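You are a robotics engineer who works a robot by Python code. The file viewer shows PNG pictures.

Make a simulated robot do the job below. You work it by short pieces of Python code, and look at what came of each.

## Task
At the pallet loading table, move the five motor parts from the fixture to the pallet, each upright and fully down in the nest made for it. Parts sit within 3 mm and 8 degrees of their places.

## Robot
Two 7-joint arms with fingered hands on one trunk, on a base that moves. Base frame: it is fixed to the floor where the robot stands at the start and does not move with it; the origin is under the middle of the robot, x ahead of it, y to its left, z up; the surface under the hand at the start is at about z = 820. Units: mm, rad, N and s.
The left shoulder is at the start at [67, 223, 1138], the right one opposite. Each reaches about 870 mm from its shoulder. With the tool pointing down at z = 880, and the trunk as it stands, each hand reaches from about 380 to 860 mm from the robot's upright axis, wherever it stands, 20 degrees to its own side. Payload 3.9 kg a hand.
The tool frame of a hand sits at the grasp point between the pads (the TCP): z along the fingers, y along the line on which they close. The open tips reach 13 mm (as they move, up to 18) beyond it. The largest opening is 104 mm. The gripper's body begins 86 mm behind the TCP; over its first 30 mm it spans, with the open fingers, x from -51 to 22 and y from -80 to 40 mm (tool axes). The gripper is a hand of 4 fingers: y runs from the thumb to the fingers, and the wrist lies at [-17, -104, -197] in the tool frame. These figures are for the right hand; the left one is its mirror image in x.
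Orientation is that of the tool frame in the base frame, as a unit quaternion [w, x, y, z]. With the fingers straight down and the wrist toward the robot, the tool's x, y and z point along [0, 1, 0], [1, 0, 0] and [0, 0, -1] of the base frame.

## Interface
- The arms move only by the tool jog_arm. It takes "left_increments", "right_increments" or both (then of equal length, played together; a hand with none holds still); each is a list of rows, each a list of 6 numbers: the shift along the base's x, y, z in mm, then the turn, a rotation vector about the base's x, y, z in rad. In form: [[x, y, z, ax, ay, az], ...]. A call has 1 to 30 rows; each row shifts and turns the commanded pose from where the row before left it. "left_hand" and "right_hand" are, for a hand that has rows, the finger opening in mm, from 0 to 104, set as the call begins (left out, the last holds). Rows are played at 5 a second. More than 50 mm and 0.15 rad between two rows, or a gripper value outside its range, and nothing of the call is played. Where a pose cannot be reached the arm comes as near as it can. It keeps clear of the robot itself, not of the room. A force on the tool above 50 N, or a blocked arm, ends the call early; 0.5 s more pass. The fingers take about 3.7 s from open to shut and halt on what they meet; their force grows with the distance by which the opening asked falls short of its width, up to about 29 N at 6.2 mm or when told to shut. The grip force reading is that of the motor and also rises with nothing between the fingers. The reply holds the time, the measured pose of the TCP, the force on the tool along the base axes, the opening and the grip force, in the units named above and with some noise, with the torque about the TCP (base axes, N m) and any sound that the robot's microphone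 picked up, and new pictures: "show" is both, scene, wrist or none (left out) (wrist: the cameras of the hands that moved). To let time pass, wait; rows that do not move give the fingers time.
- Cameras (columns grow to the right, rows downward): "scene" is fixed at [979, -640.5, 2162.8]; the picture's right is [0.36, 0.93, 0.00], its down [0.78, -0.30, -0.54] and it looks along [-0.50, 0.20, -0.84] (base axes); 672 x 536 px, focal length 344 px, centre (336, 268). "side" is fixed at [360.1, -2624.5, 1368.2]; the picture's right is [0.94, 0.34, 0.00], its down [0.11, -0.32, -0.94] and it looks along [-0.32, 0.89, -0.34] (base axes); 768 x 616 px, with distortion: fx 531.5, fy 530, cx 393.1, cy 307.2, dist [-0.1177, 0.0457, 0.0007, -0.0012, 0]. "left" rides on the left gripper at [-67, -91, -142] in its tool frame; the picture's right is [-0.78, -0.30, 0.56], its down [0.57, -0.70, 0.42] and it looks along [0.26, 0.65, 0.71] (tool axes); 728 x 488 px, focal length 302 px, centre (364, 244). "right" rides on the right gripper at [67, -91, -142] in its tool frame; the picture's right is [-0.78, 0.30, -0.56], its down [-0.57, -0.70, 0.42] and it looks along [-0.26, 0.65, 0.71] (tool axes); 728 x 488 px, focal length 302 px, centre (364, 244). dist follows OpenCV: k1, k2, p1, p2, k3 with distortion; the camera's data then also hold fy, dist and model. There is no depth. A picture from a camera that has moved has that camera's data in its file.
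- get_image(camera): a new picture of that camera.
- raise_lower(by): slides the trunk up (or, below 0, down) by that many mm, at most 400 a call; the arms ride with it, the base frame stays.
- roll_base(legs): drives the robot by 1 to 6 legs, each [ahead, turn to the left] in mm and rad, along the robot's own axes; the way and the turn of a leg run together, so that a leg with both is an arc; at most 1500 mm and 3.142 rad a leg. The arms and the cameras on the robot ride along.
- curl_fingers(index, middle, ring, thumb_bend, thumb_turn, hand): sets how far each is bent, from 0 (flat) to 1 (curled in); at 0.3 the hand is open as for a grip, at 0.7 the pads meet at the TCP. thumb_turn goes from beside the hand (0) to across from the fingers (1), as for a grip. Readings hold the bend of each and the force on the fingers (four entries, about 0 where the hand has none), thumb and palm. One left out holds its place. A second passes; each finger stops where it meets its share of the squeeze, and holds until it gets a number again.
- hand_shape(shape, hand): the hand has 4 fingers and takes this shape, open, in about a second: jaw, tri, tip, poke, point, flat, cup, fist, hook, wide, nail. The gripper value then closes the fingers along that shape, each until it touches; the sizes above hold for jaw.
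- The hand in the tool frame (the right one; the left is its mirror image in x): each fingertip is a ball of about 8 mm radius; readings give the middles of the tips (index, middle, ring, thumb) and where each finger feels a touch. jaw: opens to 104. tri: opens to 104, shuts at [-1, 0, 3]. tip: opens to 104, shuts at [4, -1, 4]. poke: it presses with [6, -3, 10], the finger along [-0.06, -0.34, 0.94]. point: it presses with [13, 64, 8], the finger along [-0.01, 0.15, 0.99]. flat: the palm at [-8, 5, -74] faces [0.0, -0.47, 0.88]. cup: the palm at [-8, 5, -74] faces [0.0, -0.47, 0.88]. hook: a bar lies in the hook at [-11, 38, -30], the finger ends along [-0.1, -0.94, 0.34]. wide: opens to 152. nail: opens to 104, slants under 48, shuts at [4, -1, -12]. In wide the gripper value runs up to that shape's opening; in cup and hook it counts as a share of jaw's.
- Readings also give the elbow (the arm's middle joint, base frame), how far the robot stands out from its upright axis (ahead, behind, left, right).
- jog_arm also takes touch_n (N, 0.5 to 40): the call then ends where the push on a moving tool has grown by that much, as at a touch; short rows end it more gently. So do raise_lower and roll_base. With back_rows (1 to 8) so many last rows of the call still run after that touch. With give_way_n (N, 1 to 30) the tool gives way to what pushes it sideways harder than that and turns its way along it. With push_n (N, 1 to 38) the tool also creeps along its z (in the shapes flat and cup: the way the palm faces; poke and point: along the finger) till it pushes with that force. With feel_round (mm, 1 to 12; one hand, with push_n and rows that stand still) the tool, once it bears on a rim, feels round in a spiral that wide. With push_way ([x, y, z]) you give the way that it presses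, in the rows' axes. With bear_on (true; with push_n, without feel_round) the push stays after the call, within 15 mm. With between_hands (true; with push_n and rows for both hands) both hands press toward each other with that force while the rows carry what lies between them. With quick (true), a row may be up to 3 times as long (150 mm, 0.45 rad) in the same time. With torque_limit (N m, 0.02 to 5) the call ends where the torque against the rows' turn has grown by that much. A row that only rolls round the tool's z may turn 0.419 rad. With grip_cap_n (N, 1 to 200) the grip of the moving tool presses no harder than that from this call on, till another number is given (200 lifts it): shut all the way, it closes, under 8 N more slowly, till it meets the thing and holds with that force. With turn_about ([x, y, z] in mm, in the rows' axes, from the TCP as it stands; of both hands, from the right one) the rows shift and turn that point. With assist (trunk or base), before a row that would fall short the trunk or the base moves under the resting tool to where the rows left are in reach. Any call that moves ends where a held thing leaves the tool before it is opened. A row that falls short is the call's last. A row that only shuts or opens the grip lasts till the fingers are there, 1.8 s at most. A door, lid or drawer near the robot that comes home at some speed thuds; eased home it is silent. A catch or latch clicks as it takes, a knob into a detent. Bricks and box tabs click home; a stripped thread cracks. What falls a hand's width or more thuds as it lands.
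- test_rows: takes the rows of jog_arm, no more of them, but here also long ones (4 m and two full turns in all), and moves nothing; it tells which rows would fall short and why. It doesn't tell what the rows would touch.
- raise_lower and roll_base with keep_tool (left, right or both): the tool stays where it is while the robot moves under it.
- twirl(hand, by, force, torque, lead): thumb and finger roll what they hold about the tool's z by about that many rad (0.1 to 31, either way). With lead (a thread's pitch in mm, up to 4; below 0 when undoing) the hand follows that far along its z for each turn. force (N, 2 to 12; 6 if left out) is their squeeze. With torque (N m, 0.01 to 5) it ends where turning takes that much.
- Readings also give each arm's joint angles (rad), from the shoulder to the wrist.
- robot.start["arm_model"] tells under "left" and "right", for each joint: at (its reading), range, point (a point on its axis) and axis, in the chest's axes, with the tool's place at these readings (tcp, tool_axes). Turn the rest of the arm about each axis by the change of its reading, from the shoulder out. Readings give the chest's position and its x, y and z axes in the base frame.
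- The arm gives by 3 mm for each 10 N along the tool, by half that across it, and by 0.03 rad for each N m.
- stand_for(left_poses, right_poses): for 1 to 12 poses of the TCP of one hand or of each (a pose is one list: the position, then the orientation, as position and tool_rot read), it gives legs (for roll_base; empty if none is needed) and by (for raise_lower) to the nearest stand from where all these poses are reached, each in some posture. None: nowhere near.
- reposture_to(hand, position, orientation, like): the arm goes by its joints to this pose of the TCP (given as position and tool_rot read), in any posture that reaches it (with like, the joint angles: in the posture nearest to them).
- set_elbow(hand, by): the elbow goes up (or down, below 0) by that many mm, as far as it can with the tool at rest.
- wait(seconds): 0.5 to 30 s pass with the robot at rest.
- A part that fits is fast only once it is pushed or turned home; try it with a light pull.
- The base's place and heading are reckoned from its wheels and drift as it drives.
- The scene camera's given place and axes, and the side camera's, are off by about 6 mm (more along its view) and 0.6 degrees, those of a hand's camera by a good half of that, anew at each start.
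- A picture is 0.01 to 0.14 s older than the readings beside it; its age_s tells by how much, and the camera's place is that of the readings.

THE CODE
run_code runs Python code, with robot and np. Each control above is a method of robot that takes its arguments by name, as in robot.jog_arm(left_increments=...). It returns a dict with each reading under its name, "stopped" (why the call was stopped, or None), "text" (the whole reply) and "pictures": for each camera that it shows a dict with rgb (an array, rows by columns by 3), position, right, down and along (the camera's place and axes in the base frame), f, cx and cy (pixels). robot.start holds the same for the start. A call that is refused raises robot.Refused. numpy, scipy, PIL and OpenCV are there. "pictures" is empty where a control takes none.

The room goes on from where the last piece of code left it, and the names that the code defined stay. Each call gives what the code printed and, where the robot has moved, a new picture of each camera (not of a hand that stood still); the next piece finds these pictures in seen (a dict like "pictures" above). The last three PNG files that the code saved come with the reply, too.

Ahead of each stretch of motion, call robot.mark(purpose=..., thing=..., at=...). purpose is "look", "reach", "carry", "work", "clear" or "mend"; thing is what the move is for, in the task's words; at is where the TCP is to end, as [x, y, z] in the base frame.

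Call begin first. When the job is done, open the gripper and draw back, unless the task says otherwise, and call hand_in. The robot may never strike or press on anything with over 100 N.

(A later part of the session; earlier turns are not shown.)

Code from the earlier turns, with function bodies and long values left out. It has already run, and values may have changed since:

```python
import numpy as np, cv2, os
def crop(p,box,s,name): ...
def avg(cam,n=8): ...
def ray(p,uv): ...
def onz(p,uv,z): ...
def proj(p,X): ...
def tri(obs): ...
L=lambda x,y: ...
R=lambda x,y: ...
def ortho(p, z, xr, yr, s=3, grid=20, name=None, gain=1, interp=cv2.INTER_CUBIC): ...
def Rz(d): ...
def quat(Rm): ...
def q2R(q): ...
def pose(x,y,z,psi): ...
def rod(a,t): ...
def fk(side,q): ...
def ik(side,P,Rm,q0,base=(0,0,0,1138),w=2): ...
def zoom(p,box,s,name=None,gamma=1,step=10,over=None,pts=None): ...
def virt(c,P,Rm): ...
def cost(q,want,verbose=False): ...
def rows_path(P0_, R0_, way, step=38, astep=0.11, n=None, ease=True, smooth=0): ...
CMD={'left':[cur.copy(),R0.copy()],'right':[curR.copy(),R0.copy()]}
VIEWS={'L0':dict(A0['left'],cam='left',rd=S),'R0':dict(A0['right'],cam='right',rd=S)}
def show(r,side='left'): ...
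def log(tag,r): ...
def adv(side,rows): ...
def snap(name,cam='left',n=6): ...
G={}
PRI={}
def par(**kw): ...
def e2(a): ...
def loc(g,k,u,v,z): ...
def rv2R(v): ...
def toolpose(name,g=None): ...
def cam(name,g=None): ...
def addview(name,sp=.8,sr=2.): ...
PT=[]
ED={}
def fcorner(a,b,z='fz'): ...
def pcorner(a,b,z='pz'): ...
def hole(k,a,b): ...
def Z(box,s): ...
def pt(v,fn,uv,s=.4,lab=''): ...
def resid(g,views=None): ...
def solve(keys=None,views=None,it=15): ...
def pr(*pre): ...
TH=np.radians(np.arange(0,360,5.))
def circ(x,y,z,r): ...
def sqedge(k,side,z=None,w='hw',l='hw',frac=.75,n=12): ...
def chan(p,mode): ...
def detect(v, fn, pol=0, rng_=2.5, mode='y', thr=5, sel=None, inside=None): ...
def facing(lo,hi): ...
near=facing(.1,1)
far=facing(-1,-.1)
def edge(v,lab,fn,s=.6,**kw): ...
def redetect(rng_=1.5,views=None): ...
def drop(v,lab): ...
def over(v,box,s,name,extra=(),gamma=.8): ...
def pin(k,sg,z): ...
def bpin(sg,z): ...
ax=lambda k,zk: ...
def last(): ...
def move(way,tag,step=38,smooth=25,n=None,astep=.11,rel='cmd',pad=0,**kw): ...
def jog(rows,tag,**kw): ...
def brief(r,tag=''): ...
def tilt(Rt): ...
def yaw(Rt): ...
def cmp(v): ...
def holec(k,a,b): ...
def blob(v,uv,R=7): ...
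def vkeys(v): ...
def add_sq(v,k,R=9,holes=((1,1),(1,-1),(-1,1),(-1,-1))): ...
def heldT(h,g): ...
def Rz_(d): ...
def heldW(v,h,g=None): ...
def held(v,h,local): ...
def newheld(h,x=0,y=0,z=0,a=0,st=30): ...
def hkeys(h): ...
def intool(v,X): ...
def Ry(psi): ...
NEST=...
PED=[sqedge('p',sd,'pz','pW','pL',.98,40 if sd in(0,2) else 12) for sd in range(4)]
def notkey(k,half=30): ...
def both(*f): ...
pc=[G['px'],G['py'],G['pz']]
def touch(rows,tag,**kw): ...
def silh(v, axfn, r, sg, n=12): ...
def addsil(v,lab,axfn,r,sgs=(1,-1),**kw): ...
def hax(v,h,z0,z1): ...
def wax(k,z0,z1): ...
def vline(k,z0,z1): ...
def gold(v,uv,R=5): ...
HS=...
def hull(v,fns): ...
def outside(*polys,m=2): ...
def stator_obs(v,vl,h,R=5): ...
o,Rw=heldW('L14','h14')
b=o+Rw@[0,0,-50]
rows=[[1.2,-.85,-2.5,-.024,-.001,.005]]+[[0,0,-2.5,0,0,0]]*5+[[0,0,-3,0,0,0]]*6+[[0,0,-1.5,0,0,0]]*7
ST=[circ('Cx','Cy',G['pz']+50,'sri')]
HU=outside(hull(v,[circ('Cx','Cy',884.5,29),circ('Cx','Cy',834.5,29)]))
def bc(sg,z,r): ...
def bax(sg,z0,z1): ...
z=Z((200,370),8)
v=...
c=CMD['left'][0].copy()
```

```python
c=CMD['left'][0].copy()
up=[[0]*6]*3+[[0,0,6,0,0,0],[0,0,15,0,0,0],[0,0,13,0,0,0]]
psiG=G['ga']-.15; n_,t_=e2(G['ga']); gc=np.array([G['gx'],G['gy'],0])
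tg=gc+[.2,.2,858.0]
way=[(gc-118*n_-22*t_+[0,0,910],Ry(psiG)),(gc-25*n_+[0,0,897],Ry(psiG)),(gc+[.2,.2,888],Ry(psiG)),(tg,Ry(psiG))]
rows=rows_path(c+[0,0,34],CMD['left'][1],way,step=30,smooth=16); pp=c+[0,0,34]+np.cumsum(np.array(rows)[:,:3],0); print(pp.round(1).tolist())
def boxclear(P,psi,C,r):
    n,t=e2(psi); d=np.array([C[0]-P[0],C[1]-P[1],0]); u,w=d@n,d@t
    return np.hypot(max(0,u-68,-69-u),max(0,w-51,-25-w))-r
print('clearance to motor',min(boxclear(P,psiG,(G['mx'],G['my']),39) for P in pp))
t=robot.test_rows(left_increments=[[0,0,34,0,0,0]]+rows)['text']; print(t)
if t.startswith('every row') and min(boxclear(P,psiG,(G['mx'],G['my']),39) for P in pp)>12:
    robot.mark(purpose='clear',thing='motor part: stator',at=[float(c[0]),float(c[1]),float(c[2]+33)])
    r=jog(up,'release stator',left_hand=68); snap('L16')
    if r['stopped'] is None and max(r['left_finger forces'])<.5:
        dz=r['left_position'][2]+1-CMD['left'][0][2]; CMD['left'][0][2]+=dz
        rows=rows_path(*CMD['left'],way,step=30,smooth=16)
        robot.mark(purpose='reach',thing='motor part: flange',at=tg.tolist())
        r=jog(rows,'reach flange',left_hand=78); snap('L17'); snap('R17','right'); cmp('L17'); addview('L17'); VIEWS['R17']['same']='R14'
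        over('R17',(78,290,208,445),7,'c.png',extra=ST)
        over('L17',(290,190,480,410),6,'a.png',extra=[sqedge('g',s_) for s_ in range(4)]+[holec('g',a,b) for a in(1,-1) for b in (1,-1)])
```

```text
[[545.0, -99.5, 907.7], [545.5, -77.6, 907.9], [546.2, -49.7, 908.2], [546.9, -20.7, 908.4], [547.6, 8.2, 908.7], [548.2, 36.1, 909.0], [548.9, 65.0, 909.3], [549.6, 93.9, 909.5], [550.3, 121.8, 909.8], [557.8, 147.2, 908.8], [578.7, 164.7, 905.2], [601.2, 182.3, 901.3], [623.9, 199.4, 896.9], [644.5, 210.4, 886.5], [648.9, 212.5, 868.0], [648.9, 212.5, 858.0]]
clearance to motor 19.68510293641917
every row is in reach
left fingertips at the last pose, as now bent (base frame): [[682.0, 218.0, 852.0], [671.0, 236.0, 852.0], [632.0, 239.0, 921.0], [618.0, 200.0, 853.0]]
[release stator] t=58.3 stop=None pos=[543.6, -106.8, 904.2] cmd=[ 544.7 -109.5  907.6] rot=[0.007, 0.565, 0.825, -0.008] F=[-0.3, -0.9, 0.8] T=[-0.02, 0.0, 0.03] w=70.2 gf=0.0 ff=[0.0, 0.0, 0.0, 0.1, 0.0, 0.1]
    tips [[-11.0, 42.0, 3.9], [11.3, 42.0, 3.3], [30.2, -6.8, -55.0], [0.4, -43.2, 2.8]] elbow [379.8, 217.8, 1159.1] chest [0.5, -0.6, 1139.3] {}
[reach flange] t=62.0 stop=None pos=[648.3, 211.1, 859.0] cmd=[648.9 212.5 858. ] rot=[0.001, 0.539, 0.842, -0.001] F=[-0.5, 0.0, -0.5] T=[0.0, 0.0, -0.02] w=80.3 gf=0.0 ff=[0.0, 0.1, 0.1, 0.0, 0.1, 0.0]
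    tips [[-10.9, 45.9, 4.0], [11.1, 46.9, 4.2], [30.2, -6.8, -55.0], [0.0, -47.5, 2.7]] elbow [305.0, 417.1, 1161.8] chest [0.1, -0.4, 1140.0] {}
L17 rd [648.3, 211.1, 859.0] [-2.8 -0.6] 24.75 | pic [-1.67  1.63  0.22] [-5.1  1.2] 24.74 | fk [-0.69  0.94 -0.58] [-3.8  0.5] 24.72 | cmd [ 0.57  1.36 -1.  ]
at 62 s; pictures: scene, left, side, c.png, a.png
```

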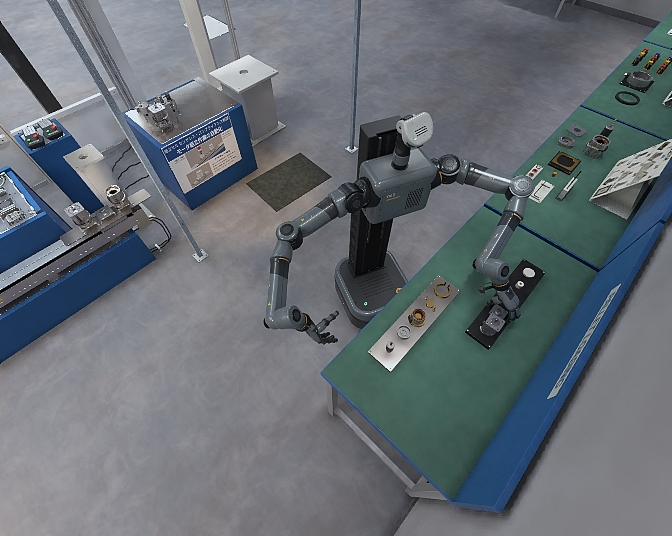

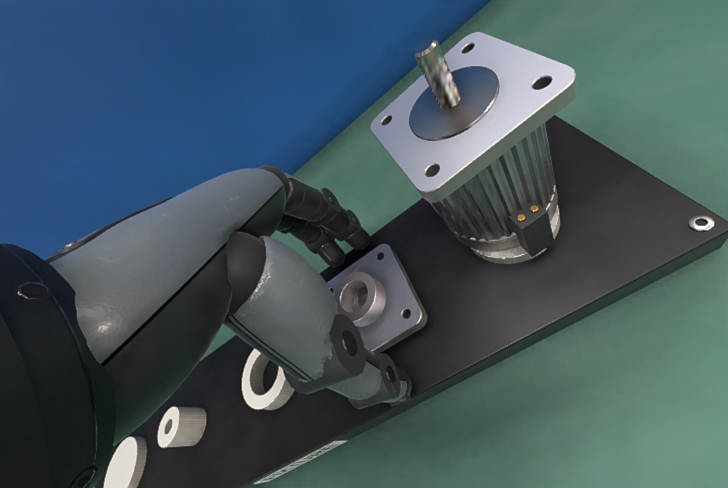

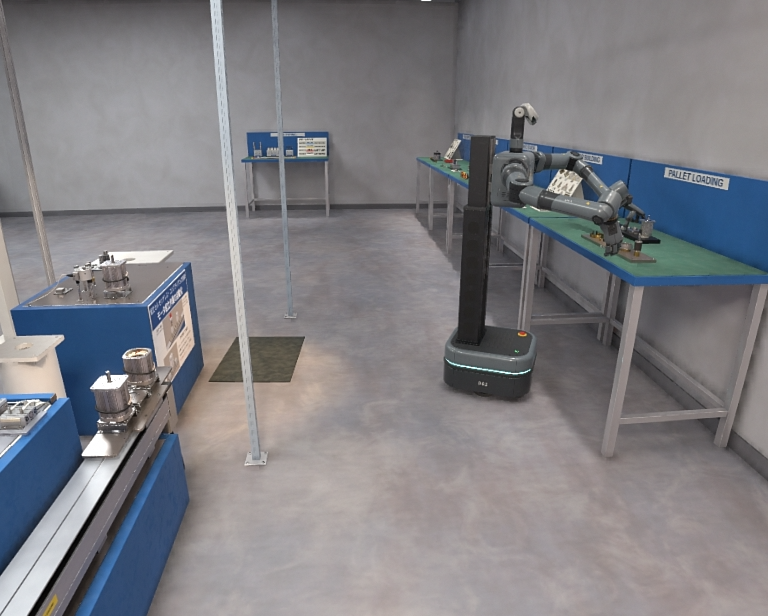

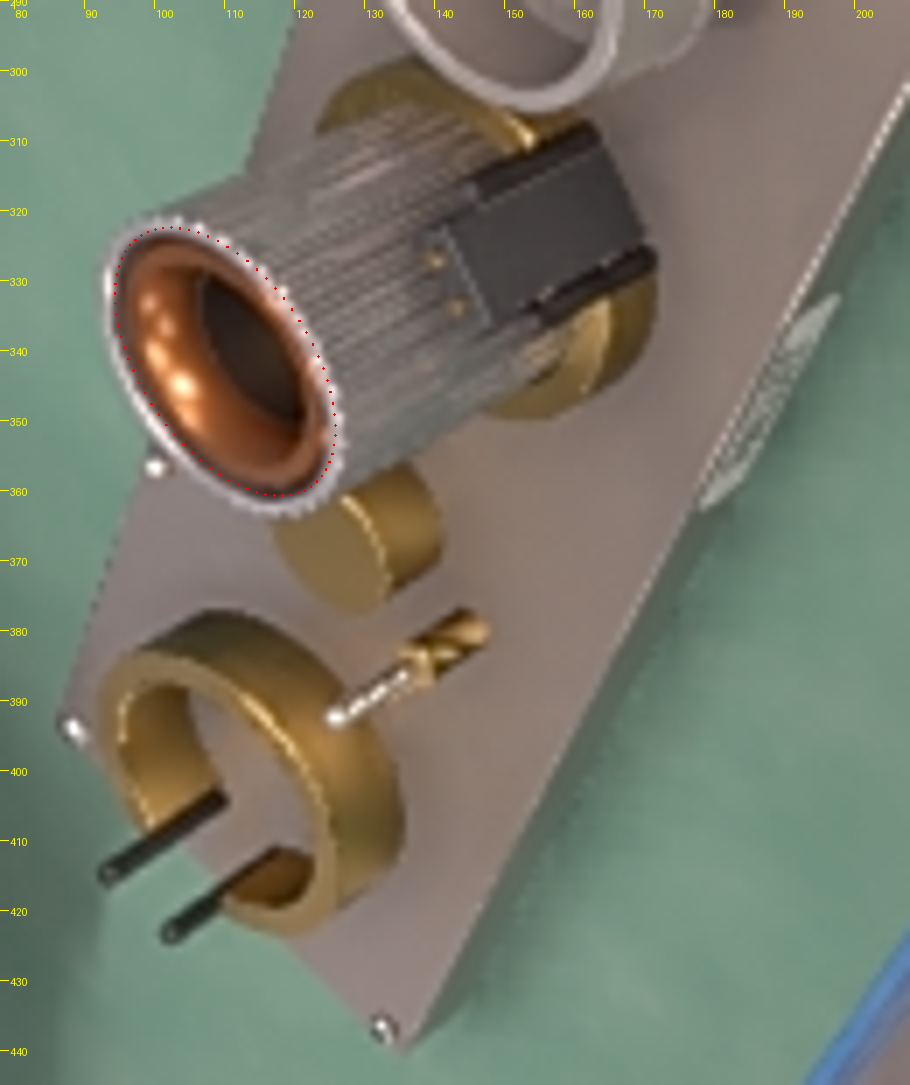

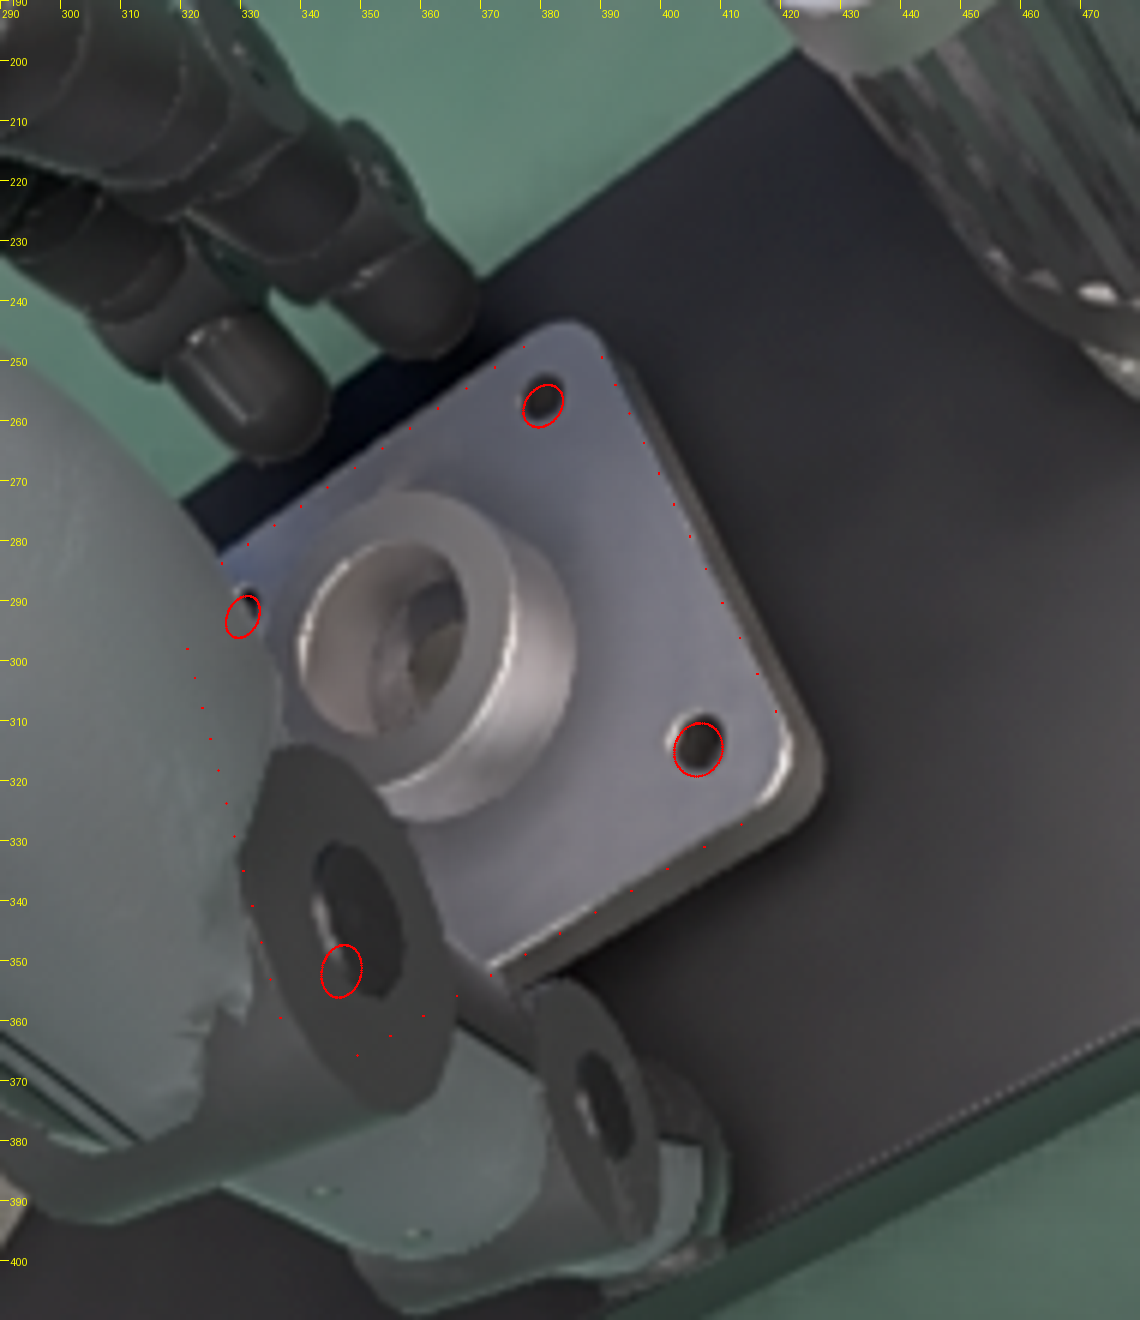

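```python
v='L17'; VIEWS[v]['mask']=[[(0,240),(265,160),(345,205),(372,235),(368,247),(345,258),(322,278),(338,312),(348,315),(365,345),(385,353),(413,375),(413,405),(357,412),(290,395),(270,360),(225,335),(110,450),(100,488),(0,488)]]
add_sq(v,'m',R=14)
for sg in (1,-1):
    f_=(lambda sg:lambda g:loc(g,'m',g['tum'],sg*g['tvm'],g['tzm']))(sg); pt(v,f_,gold(v,proj(cam(v),f_(G)),6),.3)
for ab in [(1,-1),(-1,-1)]: pt(v,hole('g',*ab),blob(v,proj(cam(v),hole('g',*ab)(G)),7),.4)
for sd in (0,2,3): edge(v,f'ge{sd}',sqedge('g',sd),pol=1,mode='b',inside=[G['gx'],G['gy'],G['gz']])
edge(v,'rbush',circ('rx','ry','fz','rr3'),pol=1,sel=near); edge(v,'kring',circ('cx','cy','kz','kr'),pol=1,sel=far)
solve(); redetect(views=[v]); print(solve()); pr('left','vL17','g','m')
c0=intool(v,[G['gx'],G['gy'],G['gz']]); print('flange top in tool',c0, yaw(toolpose(v)[1]))
tips=np.array(last()['left_fingertips']); P_,R_=toolpose(v)
def ball(C,r,c):
    w=(C-c['position']);w/=np.linalg.norm(w);a=np.cross(w,[0,0,1]);a/=np.linalg.norm(a);b=np.cross(w,a); return C+r*(np.cos(TH)[:,None]*a+np.sin(TH)[:,None]*b)
over(v,(290,190,480,410),5,'a.png',extra=[ball(P_+R_@t,8,cam(v)) for t in tips[[0,1,3]]])
over(v,(360,20,600,280),5,'b.png',extra=[circ('mx','my',z_,28) for z_ in(846,858)]+[(lambda sd:lambda g:sqedge('m',sd)(g)-[0,0,7])(sd) for sd in (1,2)],gamma=.6)
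```

```text
(np.float64(1219.0487784131035), 4760)
mx=694.88±0.6  my=131.88±0.6  ma=27.23±0.1  mz=923.65±0.9  gx=648.57±0.5  gy=212.10±0.6  ga=24.79±0.1  gz=856.04±0.9  left_0=-0.81±0.6  left_1=1.02±0.6  left_2=-0.73±0.9  left_3=-12.30±1.1  left_4=4.22±1.0  left_5=-1.22±1.0  gt=7.66±0.3  vL17_0=-0.74±0.3  vL17_1=0.40±0.3  vL17_2=-1.86±0.3  vL17_3=-4.42±1.1  vL17_4=16.71±1.3  vL17_5=-2.87±1.0
flange top in tool [0.12 1.19 1.08] 24.580455373475107
at 62 s; pictures: a.png, b.png
```

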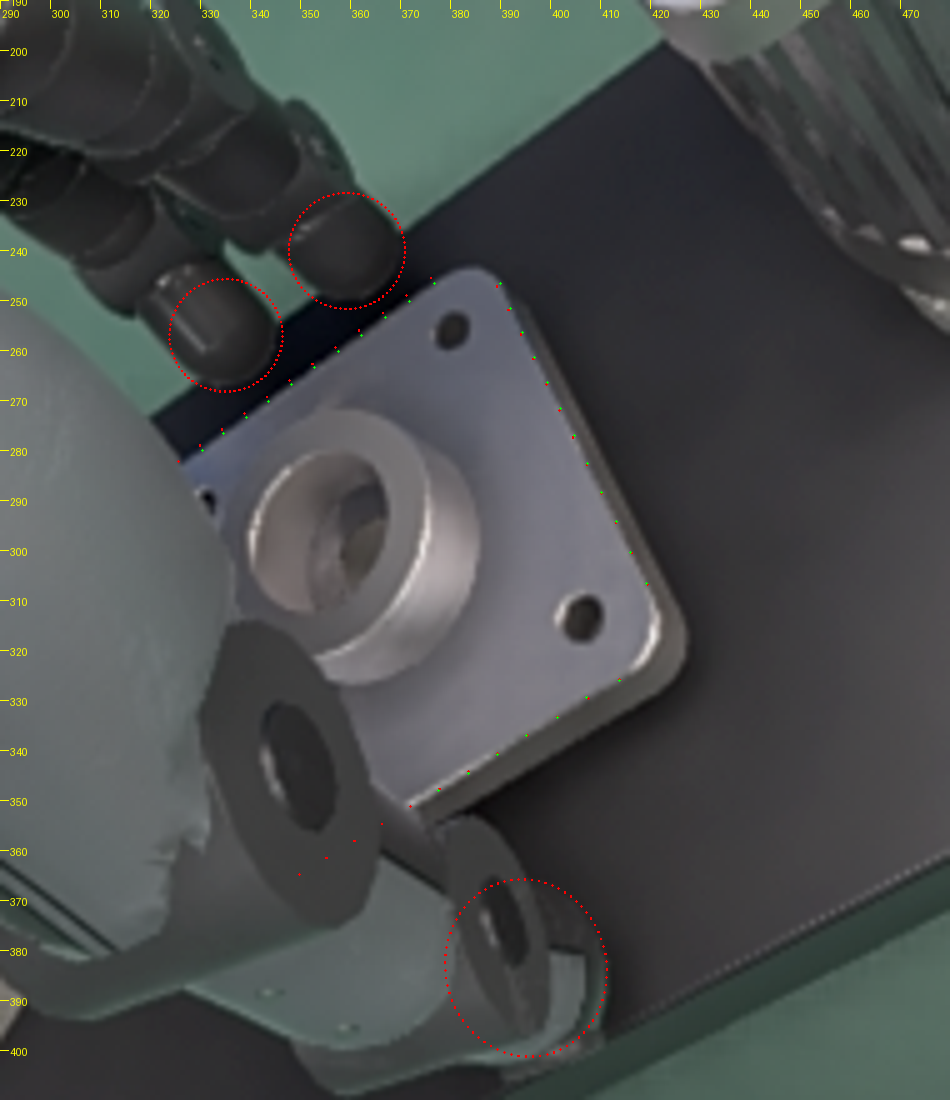

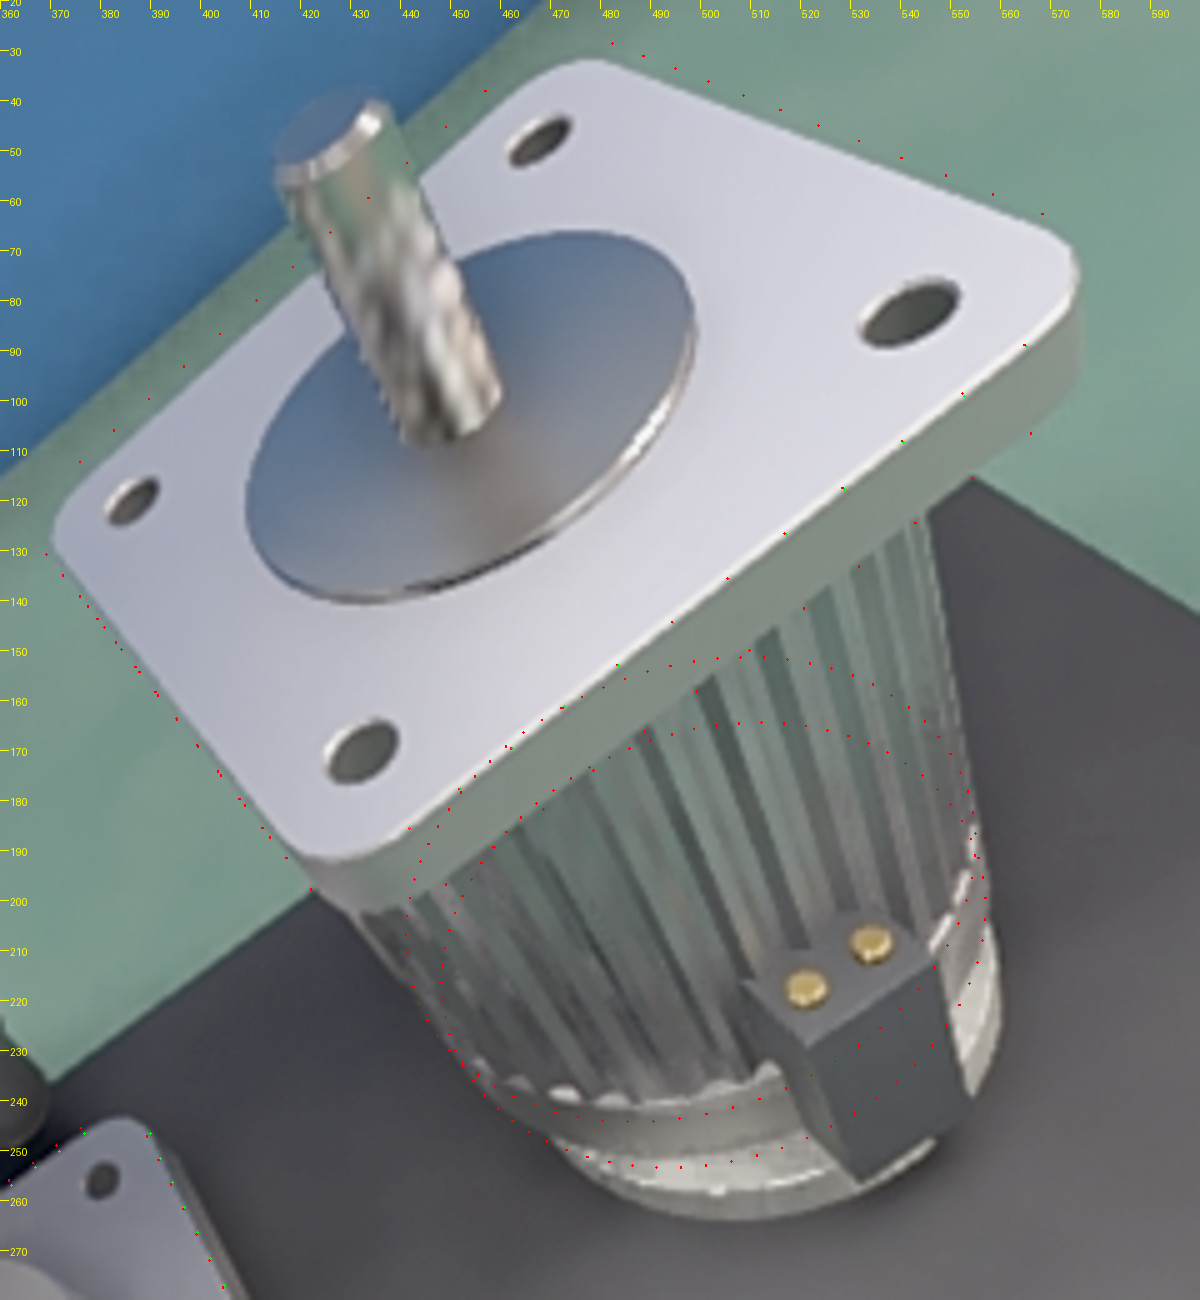

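```python
v='L17'; print([p_[2].round(1) for p_ in PT if p_[0]==v][:4])
idx=[i for i,p_ in enumerate(PT) if p_[0]==v][:4]
for i in idx[::-1]: PT.pop(i)
z=Z((360,20),5)
for ab,xy in [((1,1),(132,502)),((1,-1),(540,141)),((-1,-1),(909,313)),((-1,1),(361,752))]: pt(v,hole('m',*ab),z(*xy),.3)
for key in [k for k in ED if k[0]==v]: ED.pop(key)
solve(); redetect(2.,views=[v]); solve(); redetect(views=[v]); print(solve()); pr('left','vL17','g','m')
c0=intool(v,[G['gx'],G['gy'],G['gz']]); print('flange top in tool',c0, yaw(toolpose(v)[1]))
P_,R_=toolpose(v)
over(v,(290,20,600,410),4,'b.png',extra=[ball(P_+R_@t,8,cam(v)) for t in tips[[0,1,3]]]+[circ('mx','my',z_,28) for z_ in(848,858)]+[(lambda sd:lambda g:sqedge('m',sd)(g)-[0,0,6])(sd) for sd in (1,2)],gamma=.6)
```

```text
[array([383.7, 116.7]), array([464.7,  44.1]), array([432.9, 170.7]), array([542.4,  83. ])]
(np.float64(752.5346554939115), 4796)
mx=695.14±0.6  my=131.70±0.6  ma=27.25±0.1  mz=923.64±0.9  gx=648.78±0.5  gy=212.35±0.6  ga=24.81±0.1  gz=856.61±0.9  left_0=-0.64±0.6  left_1=-0.07±0.6  left_2=-0.52±0.9  left_3=-7.57±1.1  left_4=0.94±1.0  left_5=-3.21±1.0  gt=7.70±0.3  vL17_0=-0.42±0.3  vL17_1=0.36±0.3  vL17_2=-0.71±0.3  vL17_3=-0.74±1.1  vL17_4=0.34±1.3  vL17_5=-0.27±1.0
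flange top in tool [0.44 1.2  1.67] 24.727014276578775
at 62 s; pictures: b.png
```

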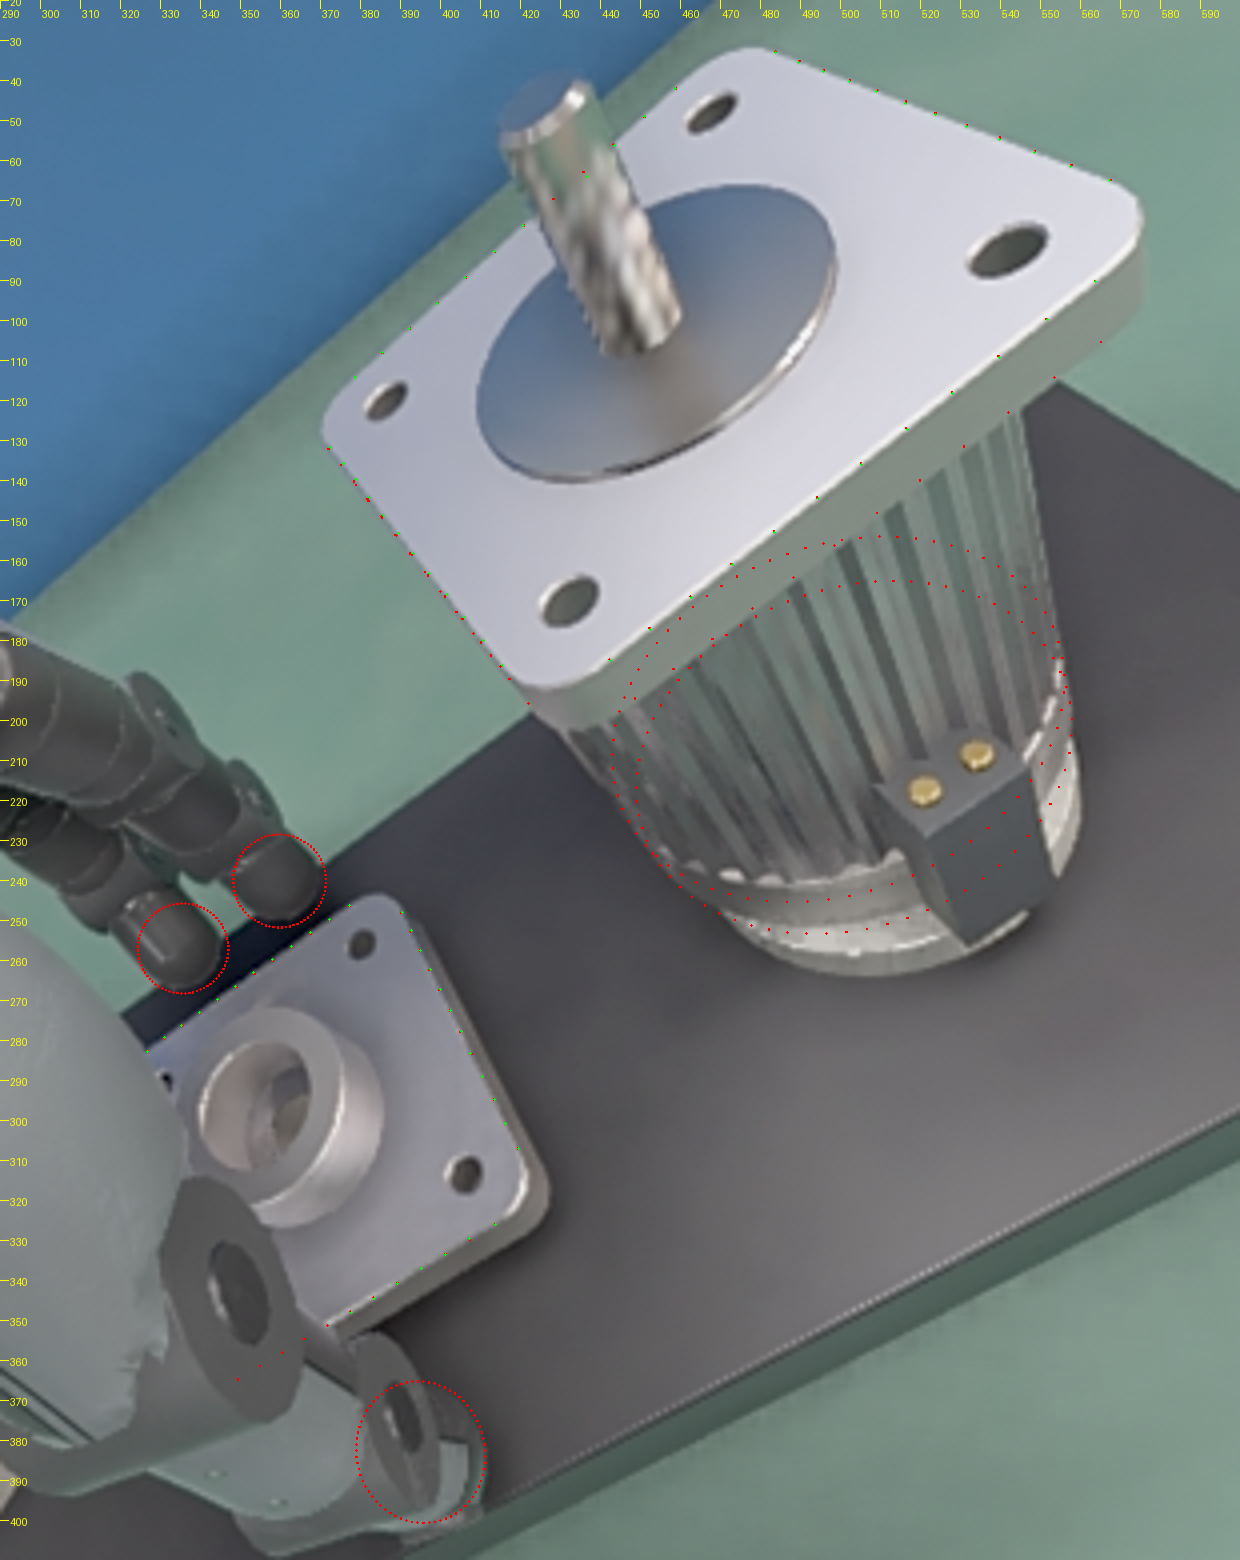

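```python
r=jog([[.3,.3,-2.2,0,0,0]]+[[0]*6]*8,'close flange',left_hand=0,grip_cap_n=14); snap('L18'); addview('L18')
v='L18'; VIEWS[v]['mask']=[[(0,240),(265,160),(345,205),(374,240),(372,252),(345,264),(322,278),(338,310),(348,313),(362,335),(385,335),(404,355),(402,378),(357,390),(290,393),(270,360),(225,335),(110,450),(100,488),(0,488)]]
for k in range(6): G[f'vL18_{k}']=G[f'vL17_{k}']
for sd in range(4): edge(v,f'me{sd}',sqedge('m',sd),pol=1,mode='y',inside=[G['mx'],G['my'],G['mz']],rng_=4)
edge(v,'rbush',circ('rx','ry','fz','rr3'),pol=1,sel=near); edge(v,'kring',circ('cx','cy','kz','kr'),pol=1,sel=far)
for sg in (1,-1):
    f_=(lambda sg:lambda g:loc(g,'m',g['tum'],sg*g['tvm'],g['tzm']))(sg); pt(v,f_,gold(v,proj(cam(v),f_(G)),6),.3)
solve(vkeys(v),[v]); redetect(views=[v]); print(solve(vkeys(v),[v])); pr('vL18')
print('flange top in tool (if unmoved)',intool(v,[G['gx'],G['gy'],G['gz']]),yaw(toolpose(v)[1]))
over(v,(300,210,450,400),7,'a.png',extra=[sqedge('g',s_) for s_ in range(4)]+[holec('g',a,b) for a in(1,-1) for b in (1,-1)])
```

```text
[close flange] t=64.2 stop=None pos=[648.9, 212.5, 856.7] cmd=[649.2 212.8 855.8] rot=[0.001, 0.539, 0.842, -0.001] F=[-0.1, 0.5, 0.1] T=[0.04, -0.03, -0.02] w=51.7 gf=13.8 ff=[5.6, 7.5, 0.0, 0.0, 12.9, 0.1]
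    tips [[-10.5, 33.2, 3.7], [11.0, 31.8, 2.9], [29.9, -6.9, -62.8], [0.2, -36.6, 3.2]] elbow [303.3, 413.5, 1159.9] chest [0.0, -0.3, 1140.0] {'left_mean force': [0.12, -0.06, 0.02], 'left_touch': [[-9.9, 27.0, 3.5], [11.0, 26.7, 4.2], None, [-0.2, -31.1, 3.4]], 'right_mean force': [0.07, 0.08, 0.29]}
(np.float64(15.233727892411473), 107)
vL18_0=-0.79±0.1  vL18_1=-0.37±0.0  vL18_2=-0.53±0.1  vL18_3=-2.38±0.7  vL18_4=0.03±1.2  vL18_5=-1.79±0.7
flange top in tool (if unmoved) [-0.09  0.7  -0.44] 24.686951507652044
at 64 s; pictures: scene, left, side, a.png
```

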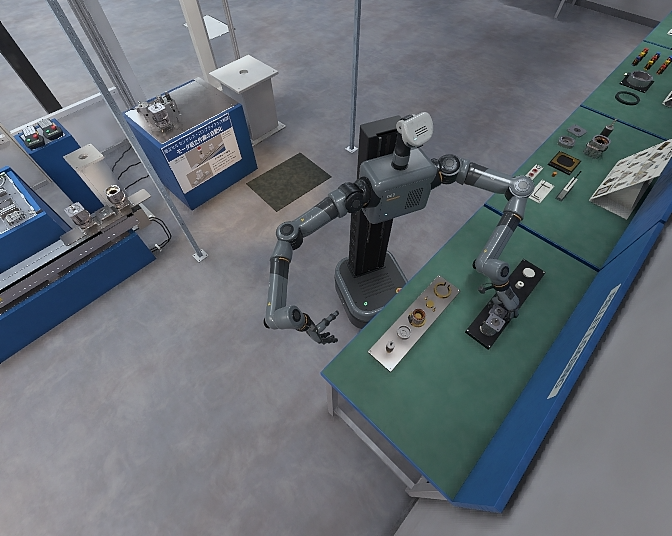

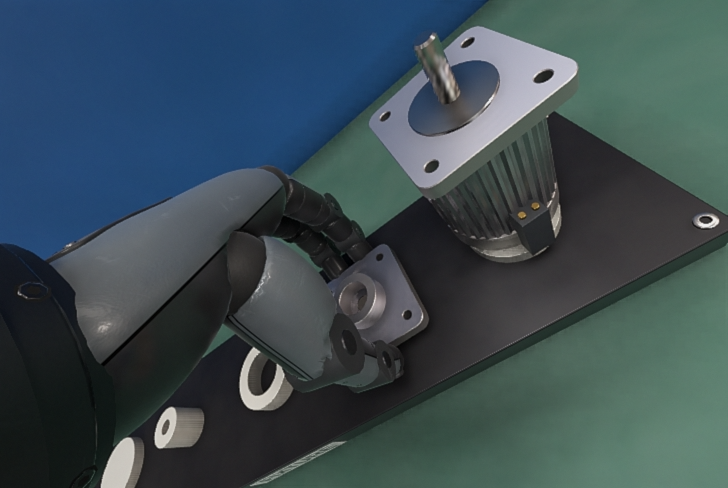

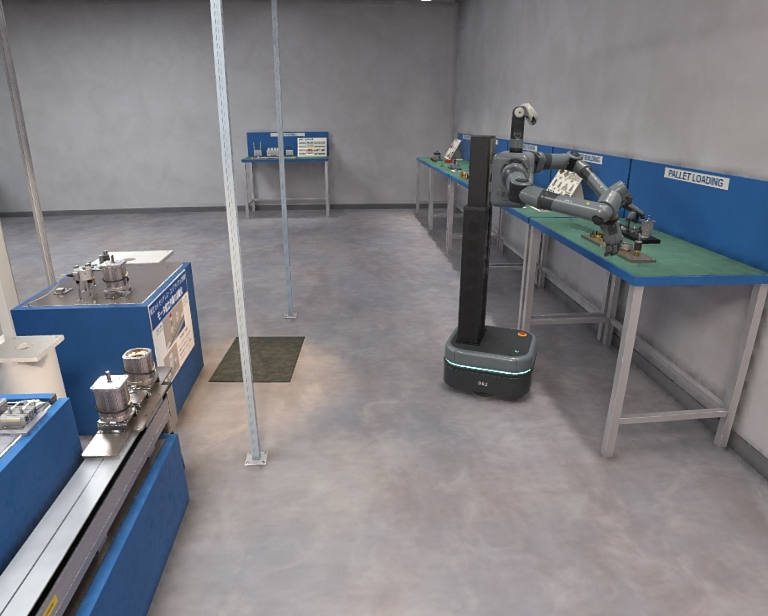

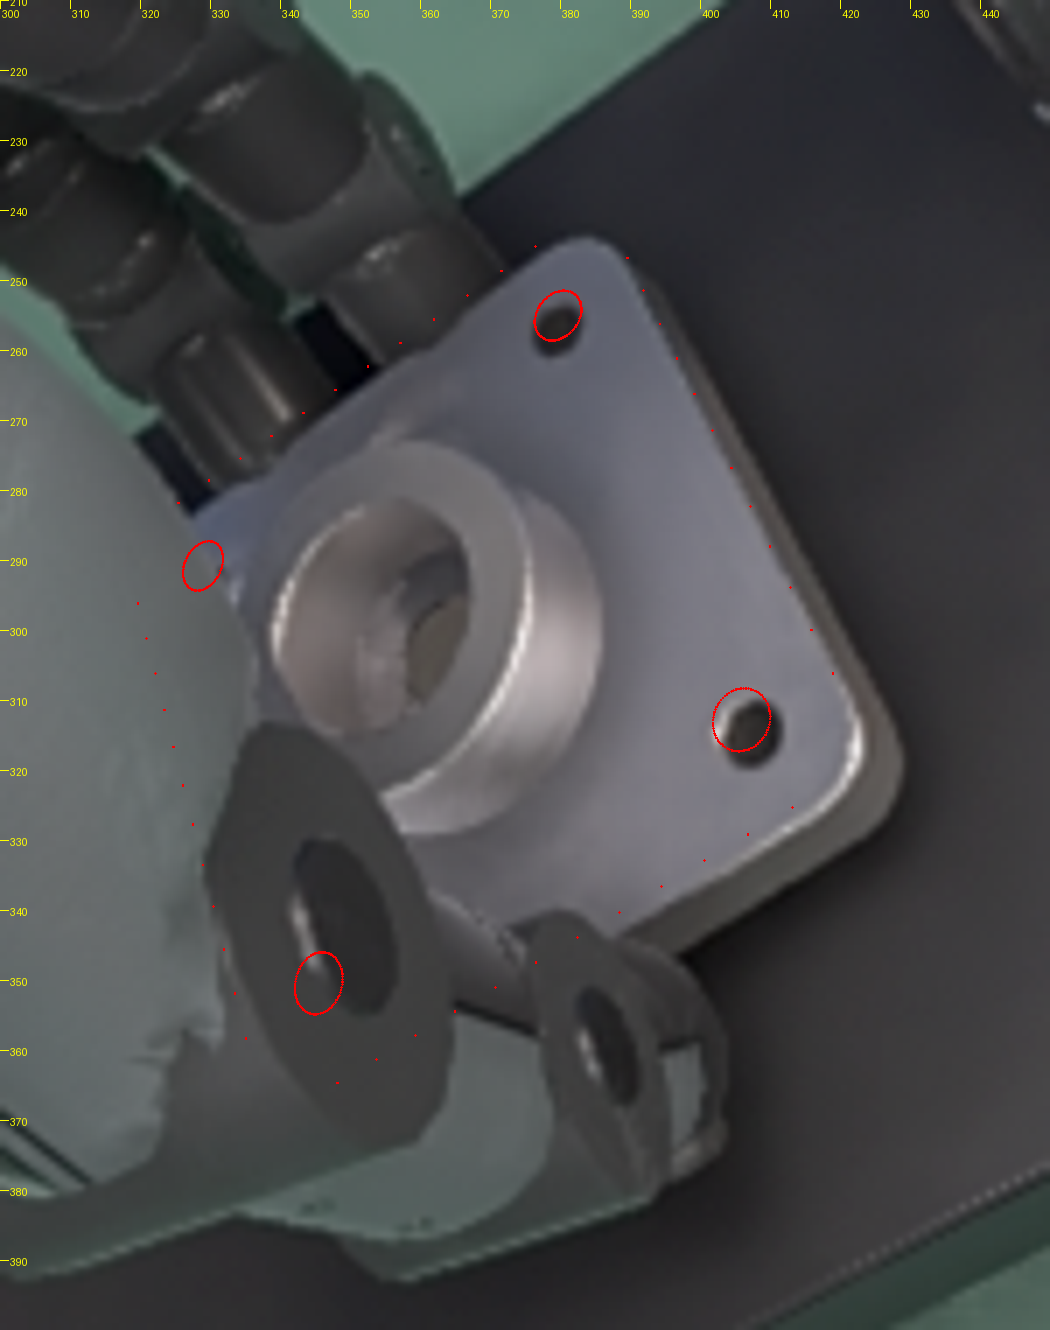

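```python
par(br=15,bri=9.5,bh=10)
for v in ['L1','L2','L7']:
    edge(v,'bossb',circ('gx','gy','gz','br'),pol=-1,sel=facing(.2,1)); edge(v,'bosst',circ('gx','gy',lambda g:g['gz']+g['bh'],'br'),pol=1,mode='gold',sel=far,thr=3); edge(v,'bossi',circ('gx','gy',lambda g:g['gz']+g['bh'],'bri'),pol=-1,sel=far)
solve(['br','bri','bh'],['L1','L2','L7']); redetect(views=['L1','L2','L7']); solve(['br','bri','bh'],['L1','L2','L7']); pr('br','bh')
def lsq(sd,dz=0,frac=.75,n=12):
    t=np.linspace(-frac,frac,n)
    def fn(g):
        w=g['hw']; zz=np.full(n,-g[dz] if isinstance(dz,str) else dz)
        return np.stack([np.full(n,(1-sd)*w),t*w,zz],1) if sd in(0,2) else np.stack([t*w,np.full(n,(2-sd)*w),zz],1)
    return fn
def lhole(a,b): return circ(lambda g:a*g['hs'],lambda g:b*g['hs'],0,'hr')
for v in ['L1','L2']:
    for a in(1,-1):
        for b in (1,-1): edge(v,f'gh{a}{b}',holec('g',a,b),2.5,pol=-1,rng_=1.5)
solve(['hr'],['L1','L2']); pr('hr')
def flange_obs(v,h,rng_=2.5):
    ins=heldW(v,h)[0]
    for sd in (0,2,3): edge(v,f'hge{sd}',held(v,h,lsq(sd)),pol=1,mode='b',inside=ins,rng_=rng_,s=.4)
    for a,b in [(1,-1),(-1,-1)]: edge(v,f'hgh{a}{b}',held(v,h,lhole(a,b)),1.5,pol=-1,rng_=rng_)
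newheld('h18',-.1,-1,-.44,1.4,st=15); PRI['h18_z']=(-.44,.4)
flange_obs('L18','h18'); solve(hkeys('h18'),['L18']); redetect(views=['L18']); solve(hkeys('h18'),['L18']); pr('h18')
c=CMD['left'][0].copy(); psi2=G['Ba']+45-G['h18_a']
off=Ry(psi2)@np.array([G['h18_x'],G['h18_y'],0]); tg=np.array([G['Bx']-off[0]+1.5,G['By']-off[1]-.7,875.5]); print(psi2,tg)
way=[((c[0],c[1],890),Ry(psiG)),(gc-118*n_-22*t_+[0,0,905],Ry(psiG+8)),((tg[0]+6,tg[1]+25,895),Ry(psi2)),((tg[0],tg[1],888),Ry(psi2)),(tg,Ry(psi2))]
rows=[[0,0,5,0,0,0],[0,0,9,0,0,0]]+rows_path(c+[0,0,14],CMD['left'][1],way,step=28,smooth=11); pp=c+np.cumsum(np.array(rows)[:,:3],0); ya=psiG+np.degrees(np.cumsum(np.array(rows)[:,5])); print(pp.round(1).tolist())
cl=min(boxclear(P,y_,(G['mx'],G['my']),39) for P,y_ in zip(pp,ya)); print('clearance',cl)
t=robot.test_rows(left_increments=rows+[[0,0,-24,0,0,0]])['text']; print(t)
if t.startswith('every row') and cl>14 and abs(G['h18_a'])<4:
    robot.mark(purpose='carry',thing='motor part: flange',at=[float(tg[0]),float(tg[1]),853.5])
    r=jog(rows,'carry flange'); snap('L19',n=10); snap('R19','right',10); cmp('L19'); print(r['right_position'],r['left_joint angles'])
    addview('L19'); addview('R19'); newheld('h19',G['h18_x'],G['h18_y'],G['h18_z'],G['h18_a'],st=20); PRI['h19_z']=(-.4,.5)
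    HG=[held('L19','h19',lsq(s_,dz)) for s_ in range(4) for dz in (0,'gt')]+[held('L19','h19',lhole(a,b)) for a in(1,-1) for b in(1,-1)]
    PINS=[bc(s_,z_,r_) for s_ in (1,-1) for z_,r_ in [('Bpz','Bpr'),('Bz','Bq'),('pz','Bq')]]
    over('L19',(230,130,600,488),4,'a.png',extra=HG+NEST+PED+PINS+ST)
    over('R19',(50,310,180,440),9,'b.png',extra=HG+PINS)
```

```text
br=14.76±0.0  bri=9.46±0.1  bh=10.85±0.1
hr=2.52±0.1
h18_x=-0.12±0.1  h18_y=-1.34±0.3  h18_z=-0.52±0.4  h18_rx=-6.14±5.6  h18_ry=-2.12±9.1  h18_a=1.24±0.2
48.363259191031226 [507.79 -24.98 875.5 ]
[[649.2, 212.8, 860.8], [649.2, 212.8, 869.8], [649.2, 212.8, 878.5], [641.8, 207.5, 891.0], [620.1, 192.1, 894.4], [598.4, 176.6, 897.7], [576.6, 161.1, 901.1], [555.3, 145.3, 904.2], [545.1, 120.6, 903.4], [538.3, 94.5, 901.6], [531.5, 68.5, 899.8], [524.8, 42.5, 898.0], [518.0, 16.4, 896.1], [511.6, -9.2, 892.4], [508.1, -23.9, 883.3], [507.8, -25.0, 875.5]]
clearance 21.96860042560317
every row is in reach
left fingertips at the last pose, as now bent (base frame): [[536.0, -5.0, 848.0], [520.0, 8.0, 848.0], [480.0, -9.0, 914.0], [482.0, -51.0, 849.0]]
[carry flange] t=67.8 stop=None pos=[505.0, -23.4, 874.5] cmd=[507.8 -25.  875.5] rot=[-0.001, 0.356, 0.934, 0.001] F=[0.4, -0.3, -0.9] T=[0.01, 0.0, 0.0] w=51.5 gf=14.3 ff=[5.6, 7.4, 0.0, 0.1, 12.9, 0.0]
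    tips [[-10.5, 33.2, 3.7], [11.0, 31.8, 2.9], [29.7, -5.2, -63.8], [0.2, -36.6, 3.2]] elbow [376.5, 251.8, 1155.6] chest [0.6, -0.6, 1141.2] {'left_touch': [[-10.2, 27.3, 4.2], [10.5, 27.0, 4.3], None, [0.4, -30.9, 3.4]]}
L19 rd [505.0, -23.4, 874.5] [2.6 1.2] 48.27 | pic [0.42 0.8  1.26] [-0.2  0.6] 48.36 | fk [ 0.4  -0.11  1.53] [3.3 0. ] 48.29 | cmd [ 2.79 -1.58  1.  ]
[489.6, -453.1, 938.8] [1.527, 0.504, -1.583, 1.899, 1.129, -1.812, 2.555]
at 68 s; pictures: scene, left, side, a.png, b.png
```

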